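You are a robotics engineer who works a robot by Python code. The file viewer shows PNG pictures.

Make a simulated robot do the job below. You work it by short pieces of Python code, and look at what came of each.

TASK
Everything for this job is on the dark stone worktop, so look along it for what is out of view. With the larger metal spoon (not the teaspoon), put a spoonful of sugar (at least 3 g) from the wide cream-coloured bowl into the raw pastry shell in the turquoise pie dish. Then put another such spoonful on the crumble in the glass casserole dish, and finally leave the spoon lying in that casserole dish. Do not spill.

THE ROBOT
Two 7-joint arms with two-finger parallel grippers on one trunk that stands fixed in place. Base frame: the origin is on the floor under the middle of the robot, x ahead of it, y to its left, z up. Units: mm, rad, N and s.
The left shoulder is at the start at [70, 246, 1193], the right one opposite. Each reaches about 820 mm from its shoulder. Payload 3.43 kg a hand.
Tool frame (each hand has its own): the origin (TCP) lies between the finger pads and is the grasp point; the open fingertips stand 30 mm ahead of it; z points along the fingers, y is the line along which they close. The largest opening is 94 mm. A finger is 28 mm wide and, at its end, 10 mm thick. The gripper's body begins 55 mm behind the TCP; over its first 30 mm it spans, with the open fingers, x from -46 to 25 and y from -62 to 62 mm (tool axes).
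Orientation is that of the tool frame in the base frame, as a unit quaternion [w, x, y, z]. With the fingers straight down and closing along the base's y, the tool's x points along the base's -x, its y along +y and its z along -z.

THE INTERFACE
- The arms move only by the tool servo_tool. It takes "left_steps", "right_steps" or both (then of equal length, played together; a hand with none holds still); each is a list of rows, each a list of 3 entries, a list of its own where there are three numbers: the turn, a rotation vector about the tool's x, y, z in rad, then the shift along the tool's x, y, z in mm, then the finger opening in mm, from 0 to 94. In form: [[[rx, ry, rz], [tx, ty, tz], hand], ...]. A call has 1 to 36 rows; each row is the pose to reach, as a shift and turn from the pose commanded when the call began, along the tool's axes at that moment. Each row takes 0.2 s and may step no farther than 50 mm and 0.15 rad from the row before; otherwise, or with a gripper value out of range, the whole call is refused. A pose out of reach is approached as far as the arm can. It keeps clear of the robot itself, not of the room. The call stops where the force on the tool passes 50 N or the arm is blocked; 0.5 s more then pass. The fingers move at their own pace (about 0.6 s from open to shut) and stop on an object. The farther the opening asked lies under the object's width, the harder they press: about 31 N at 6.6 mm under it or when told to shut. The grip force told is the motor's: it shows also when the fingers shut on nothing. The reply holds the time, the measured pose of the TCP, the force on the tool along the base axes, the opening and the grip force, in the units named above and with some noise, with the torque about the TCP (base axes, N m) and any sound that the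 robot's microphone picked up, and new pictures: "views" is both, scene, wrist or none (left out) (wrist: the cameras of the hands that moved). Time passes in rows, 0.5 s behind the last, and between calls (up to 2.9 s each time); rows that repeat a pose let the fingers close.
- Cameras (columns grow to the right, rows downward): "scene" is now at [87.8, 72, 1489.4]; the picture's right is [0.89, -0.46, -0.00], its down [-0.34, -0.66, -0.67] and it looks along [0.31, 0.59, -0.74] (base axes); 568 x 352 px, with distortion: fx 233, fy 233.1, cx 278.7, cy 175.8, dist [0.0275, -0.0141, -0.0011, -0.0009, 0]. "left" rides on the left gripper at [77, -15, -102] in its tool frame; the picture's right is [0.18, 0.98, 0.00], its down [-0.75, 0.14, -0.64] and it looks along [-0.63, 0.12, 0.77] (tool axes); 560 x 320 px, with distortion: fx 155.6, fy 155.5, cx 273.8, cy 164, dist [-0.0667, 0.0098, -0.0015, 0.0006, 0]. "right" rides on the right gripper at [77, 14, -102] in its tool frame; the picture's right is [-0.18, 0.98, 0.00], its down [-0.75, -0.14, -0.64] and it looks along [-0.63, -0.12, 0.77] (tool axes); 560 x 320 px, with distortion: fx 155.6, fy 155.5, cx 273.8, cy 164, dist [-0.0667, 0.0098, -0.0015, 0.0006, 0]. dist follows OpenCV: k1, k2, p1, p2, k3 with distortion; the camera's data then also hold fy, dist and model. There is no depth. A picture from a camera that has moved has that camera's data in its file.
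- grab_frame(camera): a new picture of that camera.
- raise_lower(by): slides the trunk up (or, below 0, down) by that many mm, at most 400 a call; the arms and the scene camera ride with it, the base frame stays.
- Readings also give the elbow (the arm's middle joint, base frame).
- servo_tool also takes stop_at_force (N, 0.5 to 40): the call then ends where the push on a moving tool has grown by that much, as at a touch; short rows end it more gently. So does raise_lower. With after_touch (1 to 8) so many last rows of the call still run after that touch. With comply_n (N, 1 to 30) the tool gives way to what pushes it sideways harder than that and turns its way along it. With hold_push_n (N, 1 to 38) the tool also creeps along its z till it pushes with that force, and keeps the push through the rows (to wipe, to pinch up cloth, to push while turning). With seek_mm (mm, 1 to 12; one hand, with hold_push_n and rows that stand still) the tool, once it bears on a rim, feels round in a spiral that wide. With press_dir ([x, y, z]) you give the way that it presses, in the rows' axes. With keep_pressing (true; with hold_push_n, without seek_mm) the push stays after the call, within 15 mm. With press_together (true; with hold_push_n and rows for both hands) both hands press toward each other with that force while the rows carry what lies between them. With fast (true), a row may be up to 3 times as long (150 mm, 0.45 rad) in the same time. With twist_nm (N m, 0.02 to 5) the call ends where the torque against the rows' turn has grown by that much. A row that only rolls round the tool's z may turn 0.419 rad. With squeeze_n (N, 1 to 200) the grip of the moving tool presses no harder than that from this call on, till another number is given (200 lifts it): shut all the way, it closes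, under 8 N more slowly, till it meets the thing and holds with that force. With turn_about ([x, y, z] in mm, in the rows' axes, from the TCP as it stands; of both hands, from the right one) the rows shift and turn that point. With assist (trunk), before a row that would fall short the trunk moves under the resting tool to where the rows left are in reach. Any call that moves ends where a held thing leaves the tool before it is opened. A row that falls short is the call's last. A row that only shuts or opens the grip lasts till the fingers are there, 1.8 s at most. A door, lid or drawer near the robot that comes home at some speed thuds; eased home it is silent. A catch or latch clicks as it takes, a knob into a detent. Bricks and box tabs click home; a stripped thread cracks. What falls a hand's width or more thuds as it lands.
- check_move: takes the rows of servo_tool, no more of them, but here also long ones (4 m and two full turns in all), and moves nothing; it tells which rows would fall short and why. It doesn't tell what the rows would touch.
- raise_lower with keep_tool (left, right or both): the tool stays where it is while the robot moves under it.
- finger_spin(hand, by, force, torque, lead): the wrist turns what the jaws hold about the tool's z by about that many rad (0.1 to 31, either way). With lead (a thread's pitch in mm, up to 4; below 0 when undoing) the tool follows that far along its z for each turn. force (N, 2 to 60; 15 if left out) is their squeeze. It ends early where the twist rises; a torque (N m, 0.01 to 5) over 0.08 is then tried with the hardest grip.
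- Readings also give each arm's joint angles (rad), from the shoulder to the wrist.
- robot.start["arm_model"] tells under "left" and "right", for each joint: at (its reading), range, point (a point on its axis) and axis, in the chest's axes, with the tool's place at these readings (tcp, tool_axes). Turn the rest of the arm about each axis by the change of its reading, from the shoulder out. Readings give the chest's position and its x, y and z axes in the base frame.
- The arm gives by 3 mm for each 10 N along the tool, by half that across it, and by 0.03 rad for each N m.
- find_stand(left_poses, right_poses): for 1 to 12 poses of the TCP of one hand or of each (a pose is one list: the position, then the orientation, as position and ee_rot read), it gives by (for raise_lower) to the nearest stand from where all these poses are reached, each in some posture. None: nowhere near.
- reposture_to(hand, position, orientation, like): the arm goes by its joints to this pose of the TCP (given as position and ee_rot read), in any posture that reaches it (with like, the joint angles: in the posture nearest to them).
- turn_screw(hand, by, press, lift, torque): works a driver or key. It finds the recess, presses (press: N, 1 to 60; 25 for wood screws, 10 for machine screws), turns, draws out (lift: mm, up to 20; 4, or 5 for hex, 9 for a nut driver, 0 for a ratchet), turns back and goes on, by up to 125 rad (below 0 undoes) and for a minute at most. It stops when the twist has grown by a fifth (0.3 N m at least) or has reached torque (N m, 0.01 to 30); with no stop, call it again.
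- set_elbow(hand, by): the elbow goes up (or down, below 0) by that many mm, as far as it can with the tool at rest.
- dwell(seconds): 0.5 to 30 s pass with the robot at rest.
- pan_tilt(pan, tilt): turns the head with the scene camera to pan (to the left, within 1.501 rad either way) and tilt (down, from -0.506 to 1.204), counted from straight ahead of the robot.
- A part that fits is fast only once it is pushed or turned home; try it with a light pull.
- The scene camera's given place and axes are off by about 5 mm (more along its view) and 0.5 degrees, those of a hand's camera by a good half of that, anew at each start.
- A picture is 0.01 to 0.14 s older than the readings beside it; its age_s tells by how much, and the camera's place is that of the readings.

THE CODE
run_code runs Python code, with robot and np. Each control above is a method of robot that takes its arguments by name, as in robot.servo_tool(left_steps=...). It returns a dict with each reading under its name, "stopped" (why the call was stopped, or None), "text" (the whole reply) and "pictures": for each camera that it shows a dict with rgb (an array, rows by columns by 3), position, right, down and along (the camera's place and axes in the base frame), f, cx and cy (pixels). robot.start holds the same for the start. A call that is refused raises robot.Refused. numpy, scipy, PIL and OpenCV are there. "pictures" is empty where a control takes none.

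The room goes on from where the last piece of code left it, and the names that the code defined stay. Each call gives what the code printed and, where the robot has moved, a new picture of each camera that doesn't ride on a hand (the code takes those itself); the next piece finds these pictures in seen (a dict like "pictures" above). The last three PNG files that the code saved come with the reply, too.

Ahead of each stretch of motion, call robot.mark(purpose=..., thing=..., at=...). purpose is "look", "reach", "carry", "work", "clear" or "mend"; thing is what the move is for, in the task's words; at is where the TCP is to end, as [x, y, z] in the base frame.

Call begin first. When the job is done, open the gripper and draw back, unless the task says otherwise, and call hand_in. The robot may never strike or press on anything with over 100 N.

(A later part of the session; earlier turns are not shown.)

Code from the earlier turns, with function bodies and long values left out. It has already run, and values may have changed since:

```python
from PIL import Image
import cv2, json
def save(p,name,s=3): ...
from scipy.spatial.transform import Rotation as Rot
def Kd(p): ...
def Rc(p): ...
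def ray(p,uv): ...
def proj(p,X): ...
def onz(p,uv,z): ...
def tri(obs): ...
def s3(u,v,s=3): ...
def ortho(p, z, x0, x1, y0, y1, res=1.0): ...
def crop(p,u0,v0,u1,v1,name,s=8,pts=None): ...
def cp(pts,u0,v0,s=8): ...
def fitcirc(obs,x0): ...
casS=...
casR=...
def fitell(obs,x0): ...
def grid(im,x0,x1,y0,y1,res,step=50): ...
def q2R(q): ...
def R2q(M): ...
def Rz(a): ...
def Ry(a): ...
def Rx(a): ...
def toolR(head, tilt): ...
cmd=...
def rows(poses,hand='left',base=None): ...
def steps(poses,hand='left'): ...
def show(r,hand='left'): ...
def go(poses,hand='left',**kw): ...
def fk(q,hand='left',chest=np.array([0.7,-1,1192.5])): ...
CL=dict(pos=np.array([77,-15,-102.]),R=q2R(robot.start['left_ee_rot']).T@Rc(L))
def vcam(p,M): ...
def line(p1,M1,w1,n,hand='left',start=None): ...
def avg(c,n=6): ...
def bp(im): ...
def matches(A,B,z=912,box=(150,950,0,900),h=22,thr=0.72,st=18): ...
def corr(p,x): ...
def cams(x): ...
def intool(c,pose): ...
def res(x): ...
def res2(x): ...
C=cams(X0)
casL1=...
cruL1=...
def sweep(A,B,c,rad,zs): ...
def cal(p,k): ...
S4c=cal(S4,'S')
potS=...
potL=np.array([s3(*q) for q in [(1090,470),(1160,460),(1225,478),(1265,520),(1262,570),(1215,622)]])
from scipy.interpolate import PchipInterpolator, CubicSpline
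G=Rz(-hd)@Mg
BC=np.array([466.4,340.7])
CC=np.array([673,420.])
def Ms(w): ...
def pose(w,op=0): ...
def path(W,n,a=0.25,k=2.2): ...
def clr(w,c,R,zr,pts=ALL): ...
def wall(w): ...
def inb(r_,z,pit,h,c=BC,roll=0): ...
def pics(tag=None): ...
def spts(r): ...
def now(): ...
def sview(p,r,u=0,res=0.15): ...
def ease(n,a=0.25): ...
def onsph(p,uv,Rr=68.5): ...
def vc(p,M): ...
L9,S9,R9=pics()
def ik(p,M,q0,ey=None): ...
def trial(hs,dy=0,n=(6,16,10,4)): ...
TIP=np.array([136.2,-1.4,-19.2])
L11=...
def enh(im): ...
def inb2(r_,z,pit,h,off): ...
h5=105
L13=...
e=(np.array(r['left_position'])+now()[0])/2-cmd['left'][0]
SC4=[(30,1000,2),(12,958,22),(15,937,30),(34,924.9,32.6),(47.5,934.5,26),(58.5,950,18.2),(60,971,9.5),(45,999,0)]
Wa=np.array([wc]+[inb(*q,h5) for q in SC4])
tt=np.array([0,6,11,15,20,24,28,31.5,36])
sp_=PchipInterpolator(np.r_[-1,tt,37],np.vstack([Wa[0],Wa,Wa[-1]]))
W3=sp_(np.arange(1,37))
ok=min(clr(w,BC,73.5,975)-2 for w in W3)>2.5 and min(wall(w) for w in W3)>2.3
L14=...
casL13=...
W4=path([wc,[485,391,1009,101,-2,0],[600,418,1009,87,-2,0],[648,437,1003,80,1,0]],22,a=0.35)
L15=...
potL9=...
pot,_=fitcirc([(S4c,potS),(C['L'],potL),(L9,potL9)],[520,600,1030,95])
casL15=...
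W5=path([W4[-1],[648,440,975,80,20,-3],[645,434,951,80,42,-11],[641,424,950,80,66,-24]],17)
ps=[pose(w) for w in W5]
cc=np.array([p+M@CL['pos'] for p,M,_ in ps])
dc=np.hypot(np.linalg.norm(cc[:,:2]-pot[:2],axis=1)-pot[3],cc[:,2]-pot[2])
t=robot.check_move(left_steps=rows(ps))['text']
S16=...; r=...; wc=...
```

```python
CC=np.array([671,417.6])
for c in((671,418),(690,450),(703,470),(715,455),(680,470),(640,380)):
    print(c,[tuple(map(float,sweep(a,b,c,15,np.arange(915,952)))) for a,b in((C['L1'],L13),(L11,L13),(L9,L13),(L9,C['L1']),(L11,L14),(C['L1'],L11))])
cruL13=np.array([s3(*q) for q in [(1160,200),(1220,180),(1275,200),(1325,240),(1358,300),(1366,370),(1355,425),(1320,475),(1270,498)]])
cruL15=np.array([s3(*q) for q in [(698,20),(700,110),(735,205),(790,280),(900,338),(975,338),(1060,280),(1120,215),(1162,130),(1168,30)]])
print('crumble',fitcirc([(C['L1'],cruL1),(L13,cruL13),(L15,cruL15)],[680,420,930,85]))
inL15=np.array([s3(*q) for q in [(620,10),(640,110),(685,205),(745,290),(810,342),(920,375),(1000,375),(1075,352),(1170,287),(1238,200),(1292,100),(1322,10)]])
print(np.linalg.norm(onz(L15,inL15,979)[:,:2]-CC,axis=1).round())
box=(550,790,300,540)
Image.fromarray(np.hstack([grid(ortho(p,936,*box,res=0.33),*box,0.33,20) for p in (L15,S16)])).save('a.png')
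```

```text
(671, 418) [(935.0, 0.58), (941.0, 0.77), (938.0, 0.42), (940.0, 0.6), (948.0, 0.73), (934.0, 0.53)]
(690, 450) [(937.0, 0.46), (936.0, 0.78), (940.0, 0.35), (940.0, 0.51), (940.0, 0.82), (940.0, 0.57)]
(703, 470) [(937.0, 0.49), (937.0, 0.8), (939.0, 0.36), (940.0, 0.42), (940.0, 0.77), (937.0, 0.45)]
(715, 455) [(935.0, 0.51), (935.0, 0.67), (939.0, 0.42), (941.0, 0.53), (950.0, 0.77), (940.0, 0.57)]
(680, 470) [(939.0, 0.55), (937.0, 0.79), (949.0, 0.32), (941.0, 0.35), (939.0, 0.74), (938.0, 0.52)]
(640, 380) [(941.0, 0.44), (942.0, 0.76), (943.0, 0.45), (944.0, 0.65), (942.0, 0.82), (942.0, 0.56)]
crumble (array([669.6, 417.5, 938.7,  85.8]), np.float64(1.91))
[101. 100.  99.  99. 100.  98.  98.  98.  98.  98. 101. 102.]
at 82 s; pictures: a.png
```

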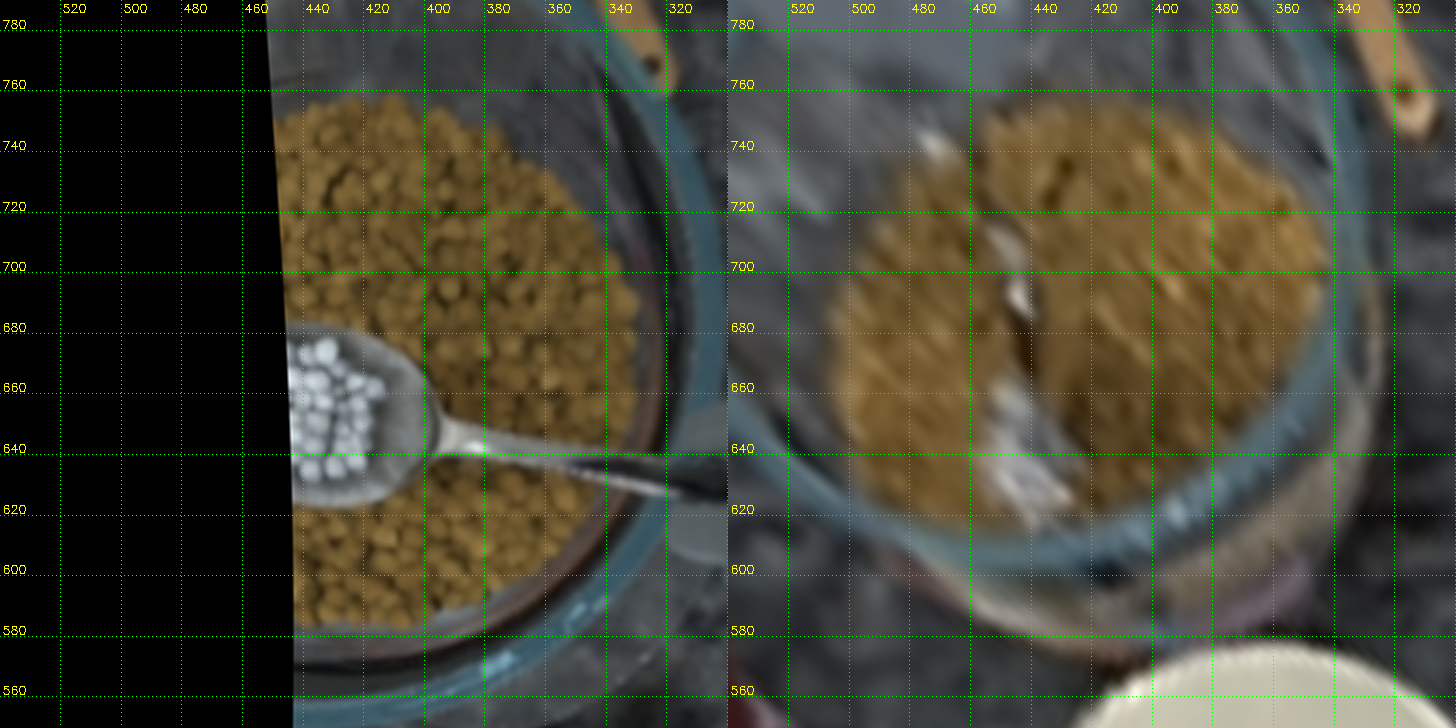

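```python
h6=62
W6=path([wc,[653,421,966,77,59,-19],[690,459,967,68,33,-5],inb(72,949.5,18.2,h6,CC)],18,a=0.2)
W6=np.vstack([W6,[inb(72,z,18.2,h6,CC) for z in np.arange(948.5,935.4,-1.0)]])
ps=[pose(w) for w in W6]
print([(s_,round(clr(w,CC,103,979)-3,1).item()) for w,s_ in zip(W6,steps(ps))])
t=robot.check_move(left_steps=rows(ps))['text'];print(t)
if 'every row' in t:
    robot.mark(purpose='carry',thing='larger metal spoon, to lie in the casserole dish',at=ps[-6][0].tolist())
    r=go(ps,stop_at_force=2)
    M=q2R(r['left_ee_rot'])@G.T;print('tip',np.array(r['left_position'])+M@TIP)
    L17,S17,R17=pics();r17=r
    save(L17,'a.png');crop(S17,310,100,460,235,'b.png',7);crop(R17,365,120,485,220,'c.png',8)
```

```text
[((1.1, 0.007), 47.9), ((4.3, 0.029), 49.5), ((7.7, 0.056), 52.8), ((7.4, 0.072), 57.0), ((6.5, 0.074), 60.5), ((5.4, 0.077), 64.8), ((4.9, 0.078), 69.8), ((4.9, 0.079), 69.7), ((5.3, 0.078), 67.1), ((5.7, 0.078), 63.2), ((6.0, 0.076), 58.0), ((6.1, 0.073), 52.5), ((7.9, 0.072), 46.0), ((10.5, 0.071), 38.8), ((12.0, 0.069), 27.5), ((10.2, 0.054), 17.5), ((5.4, 0.028), 12.1), ((1.4, 0.007), 10.6), ((1.0, 0.0), 9.6), ((1.0, 0.0), 8.7), ((1.0, 0.0), 7.7), ((1.0, 0.0), 6.8), ((1.0, 0.0), 5.9), ((1.0, 0.0), 5.0), ((1.0, 0.0), 4.1), ((1.0, 0.0), 3.1), ((1.0, 0.0), 2.1), ((1.0, 0.0), 1.1), ((1.0, 0.0), 0.2), ((1.0, 0.0), -0.8), ((1.0, 0.0), -1.7), ((1.0, 0.0), -2.2)]
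every row is in reach
{'stopped': "stopped in row 29 (left hand): the force on the tool changed by as much as was asked; the commanded pose now lies on the row's line, as far along as the tool got", 'time_s': 89.8, 'left_position': [647.0, 372.3, 1001.0], 'left_ee_rot': [-0.003, 0.857, 0.515, 0.008], 'left_wrist_force': [0.2, -0.7, 0.3], 'left_ft_torque': [0.02, 0.01, -0.02], 'left_gripper_width': 9.4, 'left_finger_force': 30.8, 'left_joint angles': [2.007, 0.478, 0.485, 0.911, -0.281, -1.447, -1.588], 'left_elbow': [320.9, 368.1, 1279.1], "left joints allow a turn about the tool's z of": [1.571, -5.061], 'chest position': [0.1, 0.6, 1192.7]}
err [ 1.4 -0.6  4.7] [ 0.06 -0.23  0.  ]
tip [706.40140358 480.65819635 940.57637435]
at 91 s; pictures: scene, a.png, b.png, c.png
```

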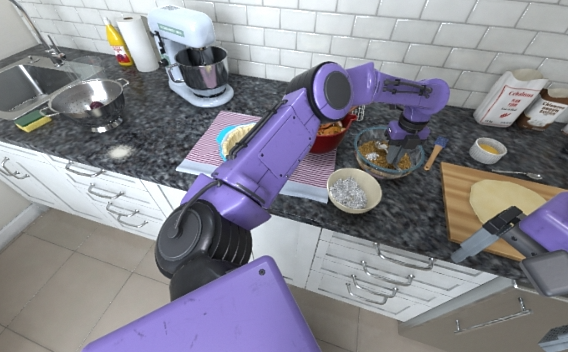

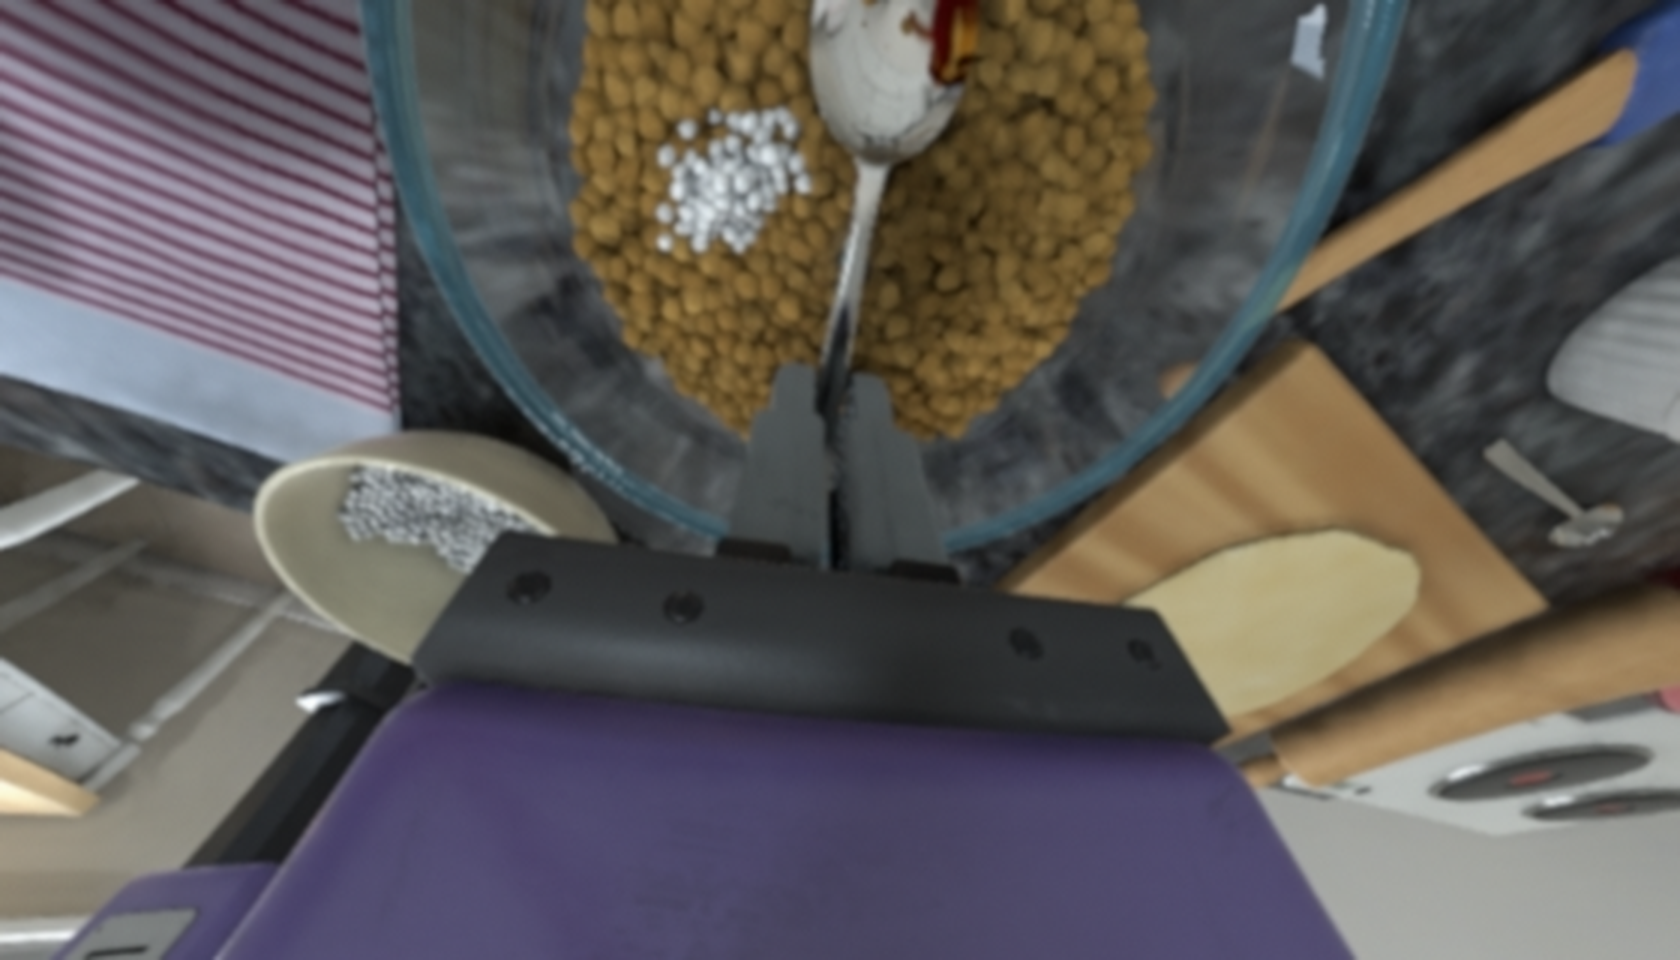

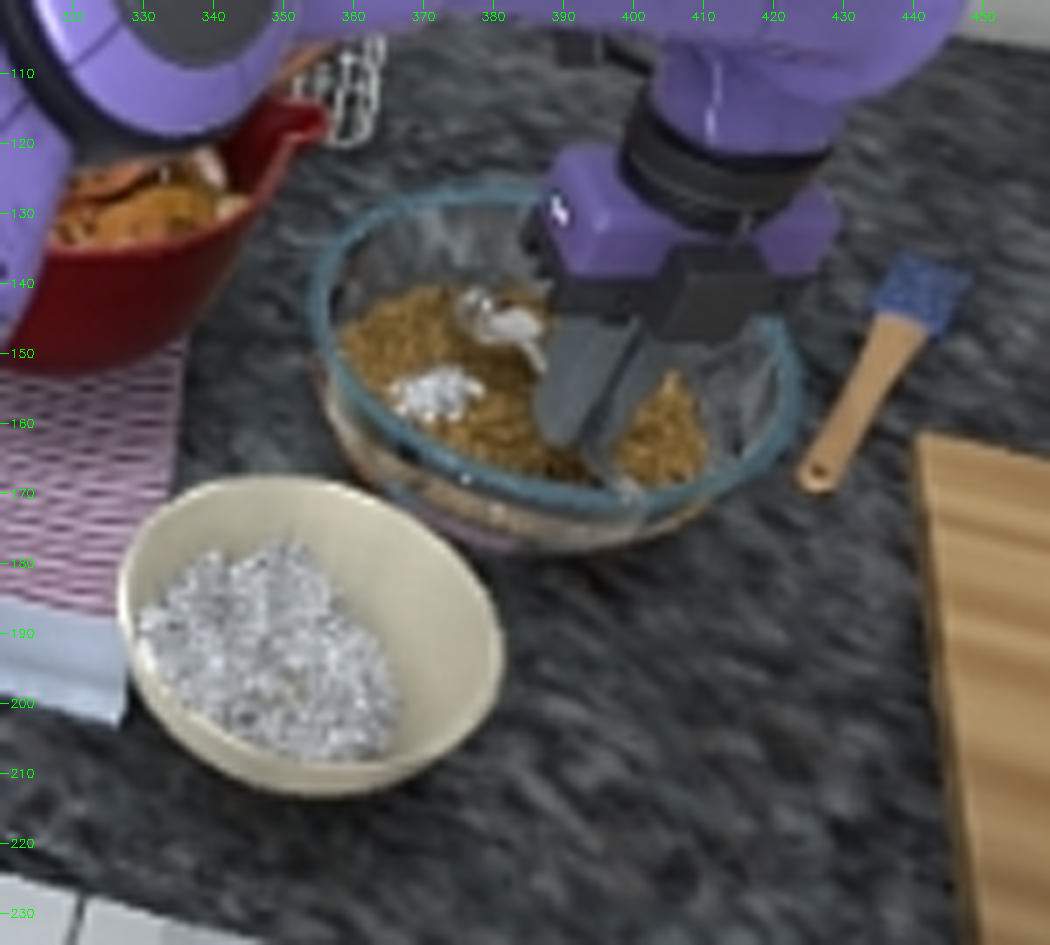

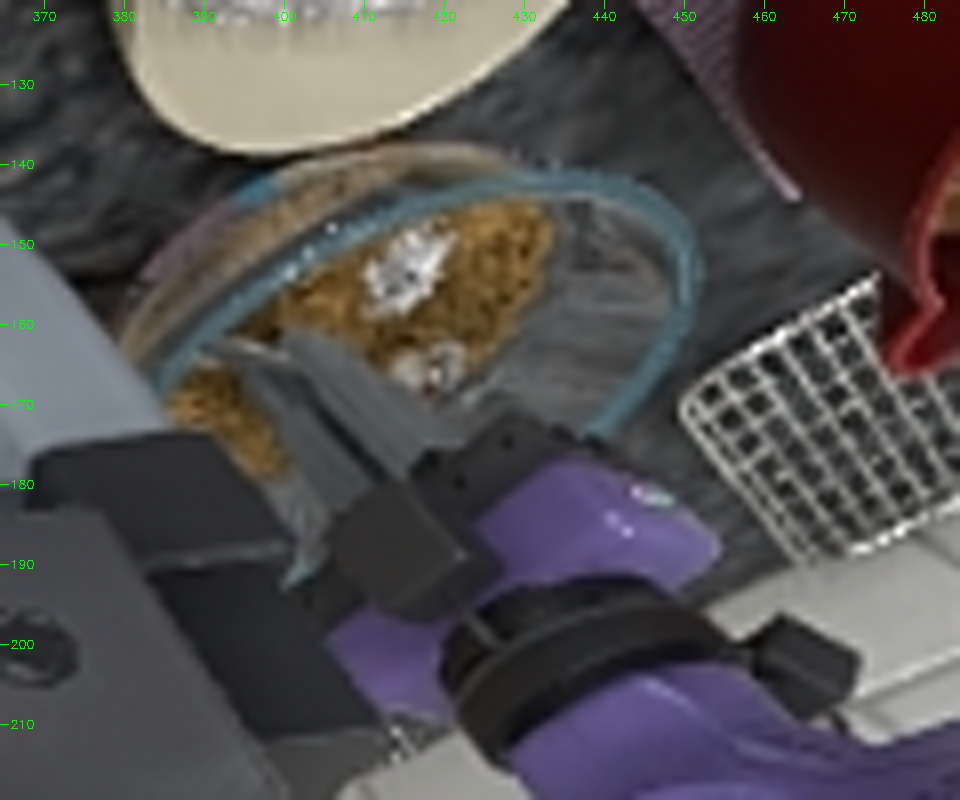

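```python
box=(595,685,395,485)
a=ortho(L17,943,*box,res=0.12)
box2=(255,345,615,705)
b=ortho(L9,925,*box2,res=0.12)
Image.fromarray(np.hstack([grid(a,*box,0.12,20),grid(b,*box2,0.12,20)])).save('a.png')
f=a.astype(float);m=(f[...,2]>0.8*f[...,0])&(f[...,2]>70)
nl,lab,st,_=cv2.connectedComponentsWithStats(m.astype(np.uint8));print([(s_[:4].tolist(),round(s_[4]*0.12**2)) for s_ in st[1:] if s_[4]>200])
```

```text
[([153, 0, 308, 153], 529), ([434, 29, 316, 219], 307), ([254, 204, 298, 398], 1002), ([253, 424, 36, 47], 19), ([0, 550, 121, 179], 117), ([449, 589, 38, 43], 18), ([125, 702, 85, 48], 41), ([232, 737, 51, 13], 6)]
at 91 s; pictures: a.png
```

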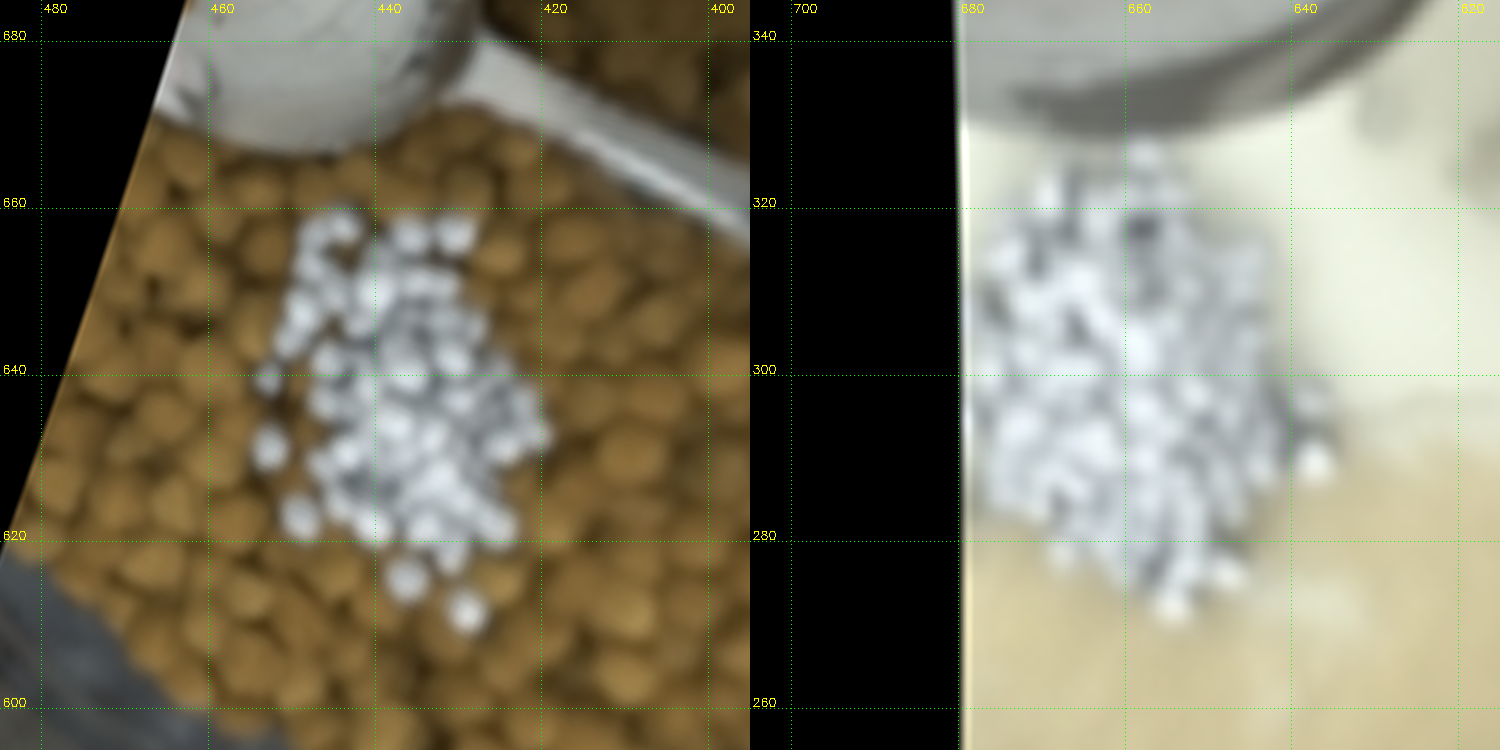

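```python
p0,M0,_=cmd['left']
pe=np.array([605,295,1125.]);Me=toolR(66,22)
ps=[(p0,M0,w) for w in (16,26,34)]
PP=path([[*p0,0,0,0],[*(p0+[0,0,40]),0,0,0],[*pe,1,0,0]],11,k=0)
rv=Rot.from_matrix(Me@M0.T).as_rotvec()
ps+=[(w[:3],Rot.from_rotvec(rv*w[3]).as_matrix()@M0,min(94,38+6*i)) for i,w in enumerate(PP)]
print(steps(ps));t=robot.check_move(left_steps=rows(ps))['text'];print(t)
if 'every row' in t:
    robot.mark(purpose='clear',thing='larger metal spoon',at=pe.tolist())
    r=go(ps);print(r['text'][-300:])
    L18,S18,R18=pics()
    save(L18,'a.png');crop(S18,205,85,470,250,'b.png',6);save(R18,'c.png')
```

```text
[(0.0, 0.0), (0.0, 0.0), (0.0, 0.0), (3.0, 0.0), (12.0, 0.0), (18.4, 0.0), (16.6, 0.004), (16.7, 0.025), (18.2, 0.045), (20.2, 0.063), (22.2, 0.078), (23.0, 0.087), (14.7, 0.058), (3.7, 0.015)]
every row is in reach
{'stopped': None, 'time_s': 97.5, 'left_position': [606.6, 296.1, 1125.5], 'left_ee_rot': [-0.104, 0.824, 0.534, 0.158], 'left_wrist_force': [0.0, 0.4, 0.3], 'left_ft_torque': [0.01, 0.02, 0.03], 'left_gripper_width': 91.7, 'left_finger_force': 0.1, 'left_joint angles': [2.482, 0.258, 0.337, 1.384, -0.449, -1.398, -1.15], 'left_elbow': [266.5, 308.7, 1399.0], "left joints allow a turn about the tool's z of": [2.269, -3.142], 'chest position': [0.1, 0.8, 1192.8]}
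err [1.6 1.1 0.5] [-0.11  0.22 -0.08]
.37]
right_elbow: [272.9, -300.4, 1395.6]
left joints allow a turn about the tool's z of: [2.269, -3.142]
trunk travel left (down, up): [-773.0, 67.0]
chest position: [0.1, 0.8, 1192.8]
chest axes: [[1.0, 0.0001, -0.0002], [-0.0001, 1.0, -0.0003], [0.0002, 0.0003, 1.0]]
head pan, tilt: [1.089, 0.84]
at 97 s; pictures: scene, a.png, b.png, c.png
```

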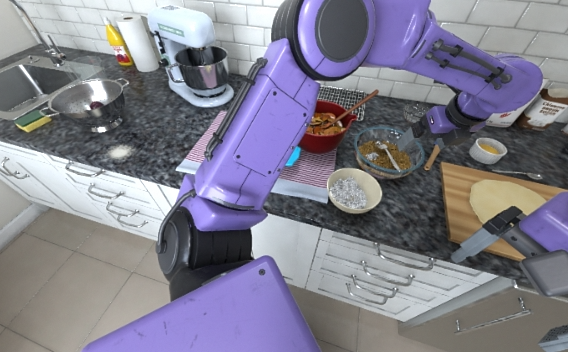

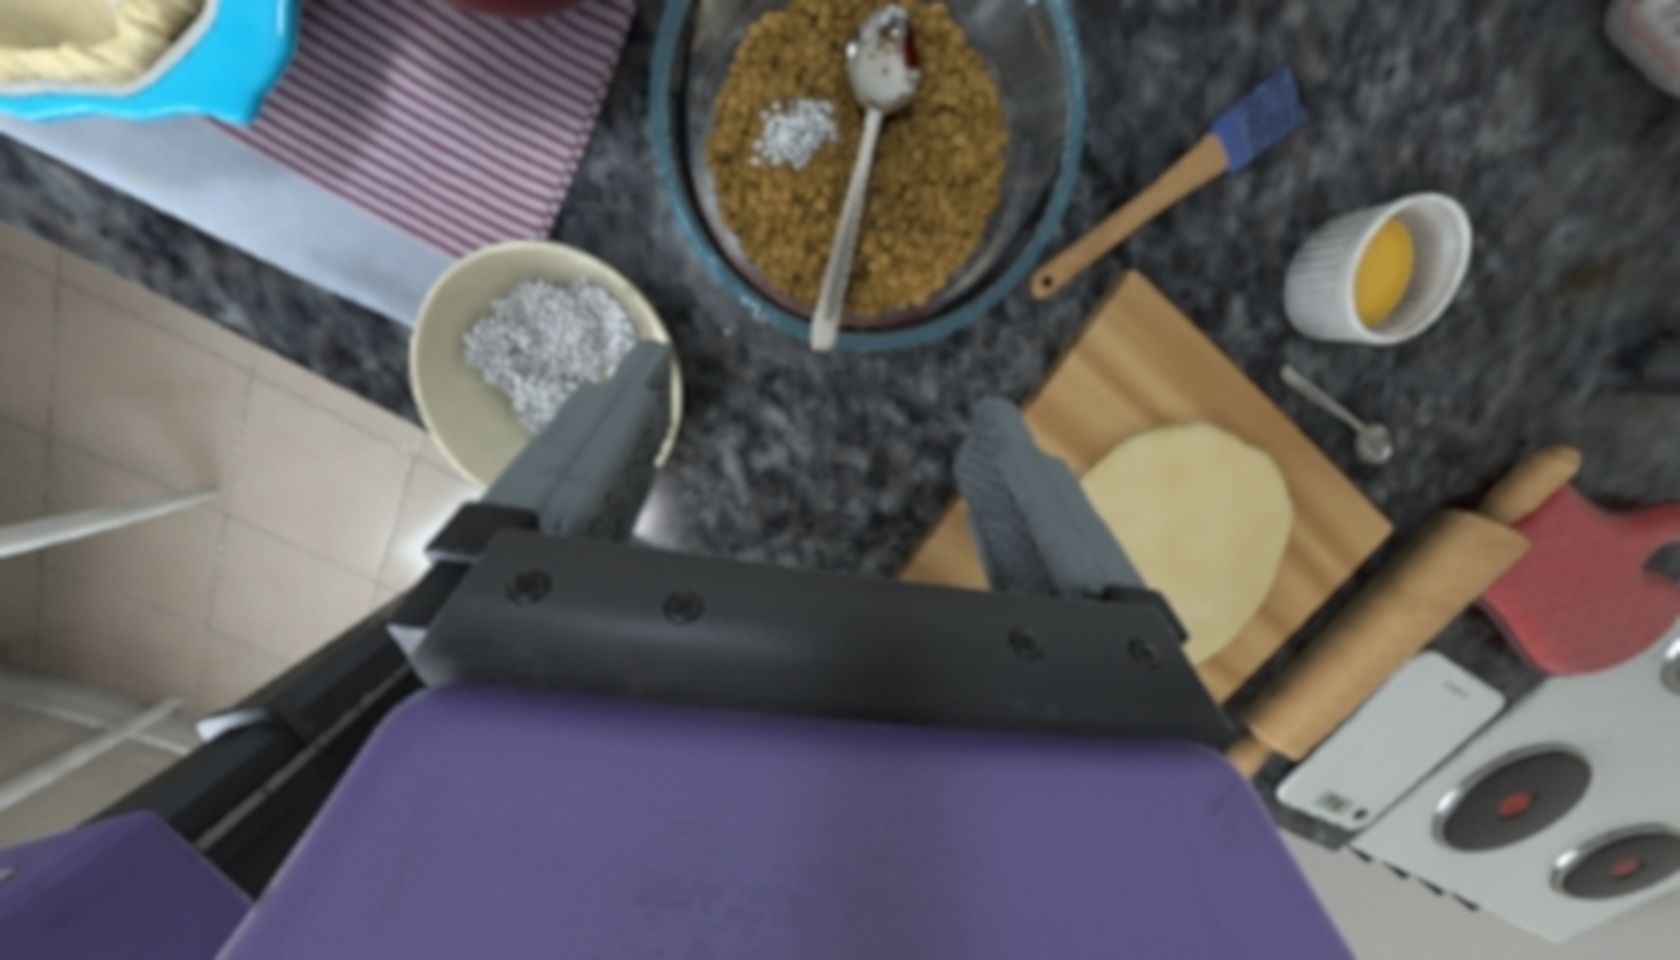

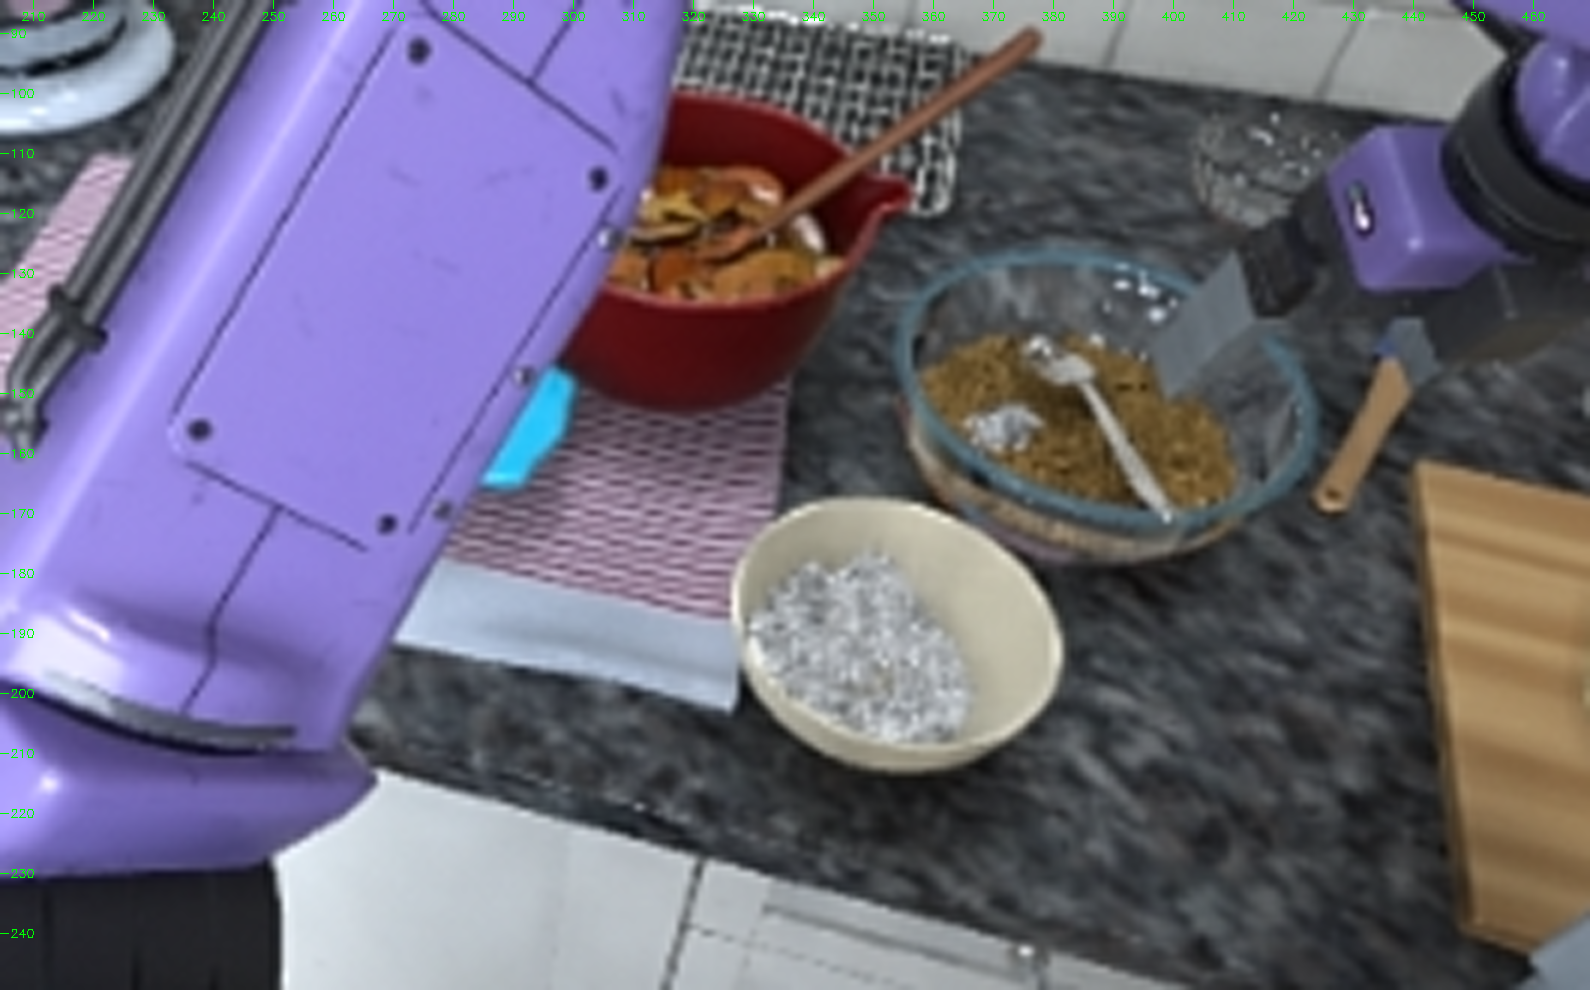

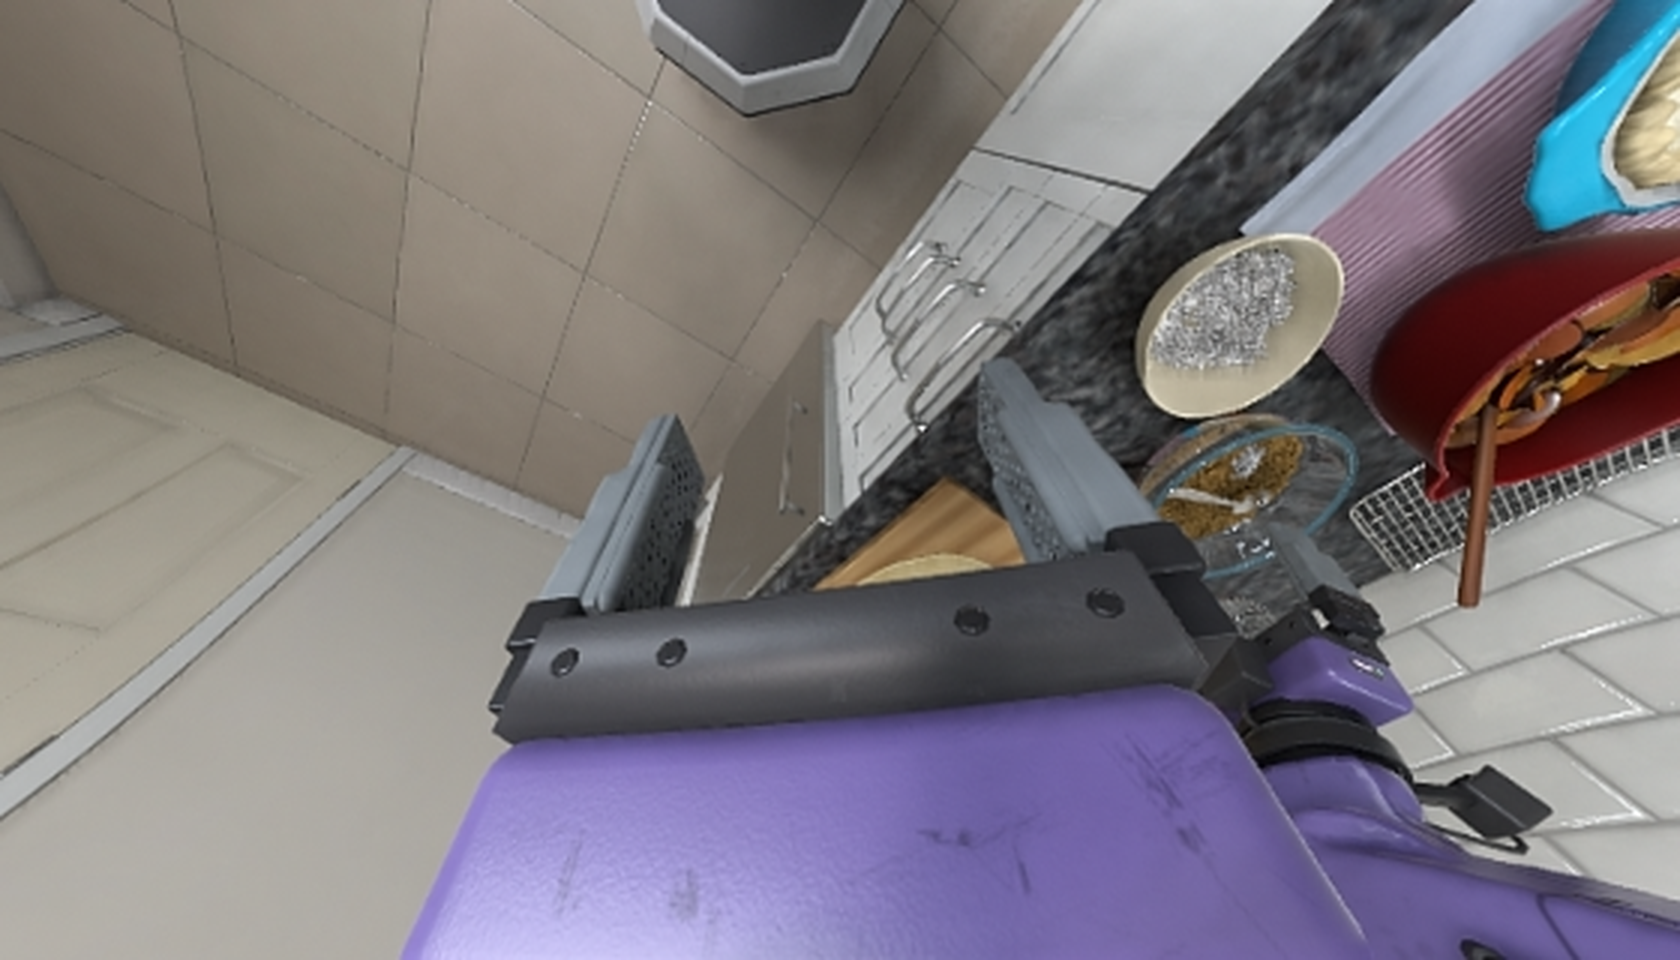

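```python
L19,S19,R19=pics()
print('change',np.abs(L19['rgb'][0:120,260:315].astype(int)-L18['rgb'][0:120,260:315]).mean())
print('speck',onz(L18,s3(728,330),910),onz(L18,s3(728,330),978),onz(C['L2'],s3(578,70),978),onz(C['L2'],s3(510,98),978))
box=(380,640,260,520)
Image.fromarray(np.hstack([grid(ortho(p,910,*box,res=0.5),*box,0.5) for p in (L11,L15,L19)])).save('a.png')
for c in((637,436),(620,400),(650,475)): print(c,sweep(L17,L19,c,9,np.arange(925,965)))
```

```text
change 0.700959595959596
speck [564.43591561 345.32041695 910.        ] [572.74642139 341.87308359 978.        ] [623.04797319 309.92187948 978.        ] [605.16076557 315.38593319 978.        ]
(637, 436) (np.int64(944), np.float64(0.67))
(620, 400) (np.int64(941), np.float64(0.63))
(650, 475) (np.int64(946), np.float64(0.33))
at 97 s; pictures: a.png
```

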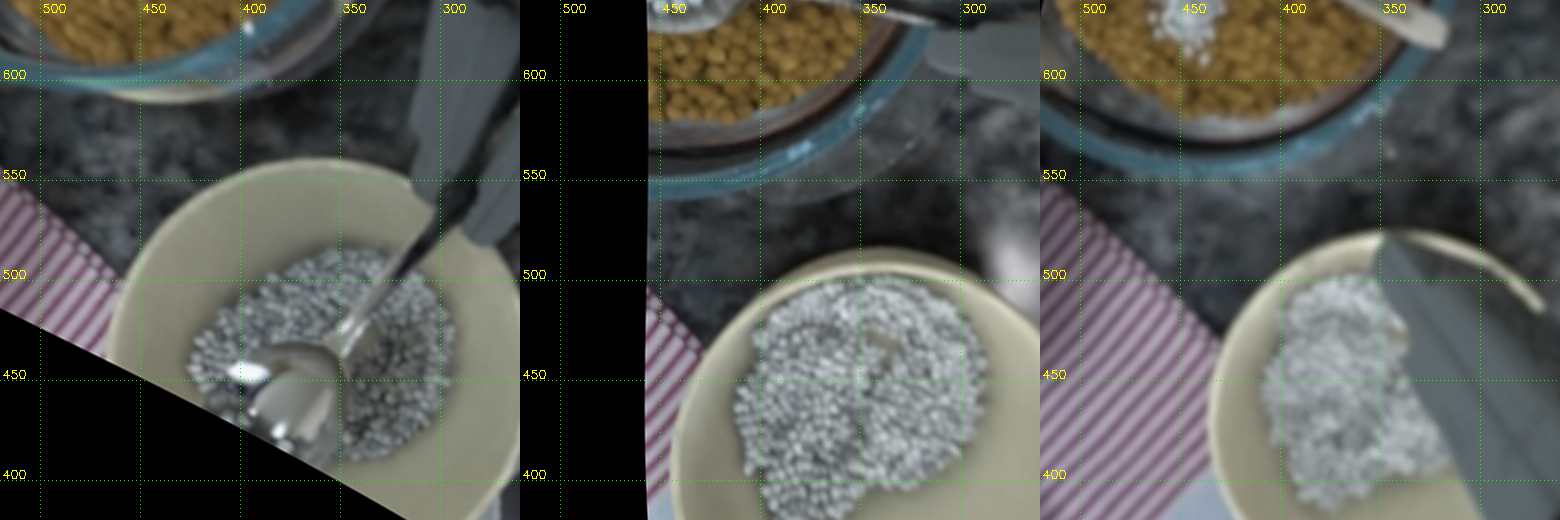

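```python
bx=(595,680,395,480);zs=np.arange(930,956,0.5);rs=0.5
def f(p,z):
    g=ortho(p,z,*bx,res=rs).astype(np.float32).mean(2);g=np.log(g+20);return cv2.GaussianBlur(g,(0,0),2.0 if p is L17 else 0.6)-cv2.GaussianBlur(g,(0,0),5)
L19=cal(avg('left',10),'L')
cs=[]
for z in zs:
    a,b=f(L17,z),f(L19,z);gb=lambda x:cv2.GaussianBlur(x,(0,0),7)
    cs.append(gb(a*b)/np.sqrt(gb(a*a)*gb(b*b)+1e-12))
cs=np.array(cs);Z=zs[cs.argmax(0)]
print('y',np.arange(480,395,-rs)[5::12].round())
for i in range(5,Z.shape[0],12): print(round(680-i*rs),(Z[i,5::12]-930).round().astype(int))
```

```text
y [478. 472. 466. 460. 454. 448. 442. 436. 430. 424. 418. 412. 406. 400.]
678 [22 24 24 24 23 26 26 26 26 15  1  6  6  7]
672 [10 26 26 23 26 26 26 26 26  8  8  4  4  7]
666 [12 12 12  6 26 26 26  6  6 24 24 13 10  8]
660 [26  0  4  5  6  8  8  8  8  8  9 26 26 20]
654 [14 16  5  6  8  8 10  8  8  8  9 10 26 22]
648 [15 18  6  8  9  9 11 14  8  8  8  9  9 10]
642 [14 10  7  7  6  8 14 16 15  8  7  8  8 10]
636 [ 8  7  6  6  6  8 14 16  8 10  9 10 10 10]
630 [ 6  6  6  6  7 10 12 14 10 10 10 10 12 10]
624 [ 7  6  6  6  8  9 10 11 10 10 10 10 11 10]
618 [ 6  6  6  6  8  9  9  9 10 10 11 10 10 10]
612 [ 4  6  6  7  7  8  8  8  8 10 12 12 12 11]
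606 [ 4  5  6  6  6  6  7  8  8  9 12 12 12 10]
600 [ 6  8  6  6  6  6  8 12  9  9 11 12 11 10]
at 97 s; pictures: none, as the robot has not moved
```

Request:
hand_in()

```text
Handed in.
```

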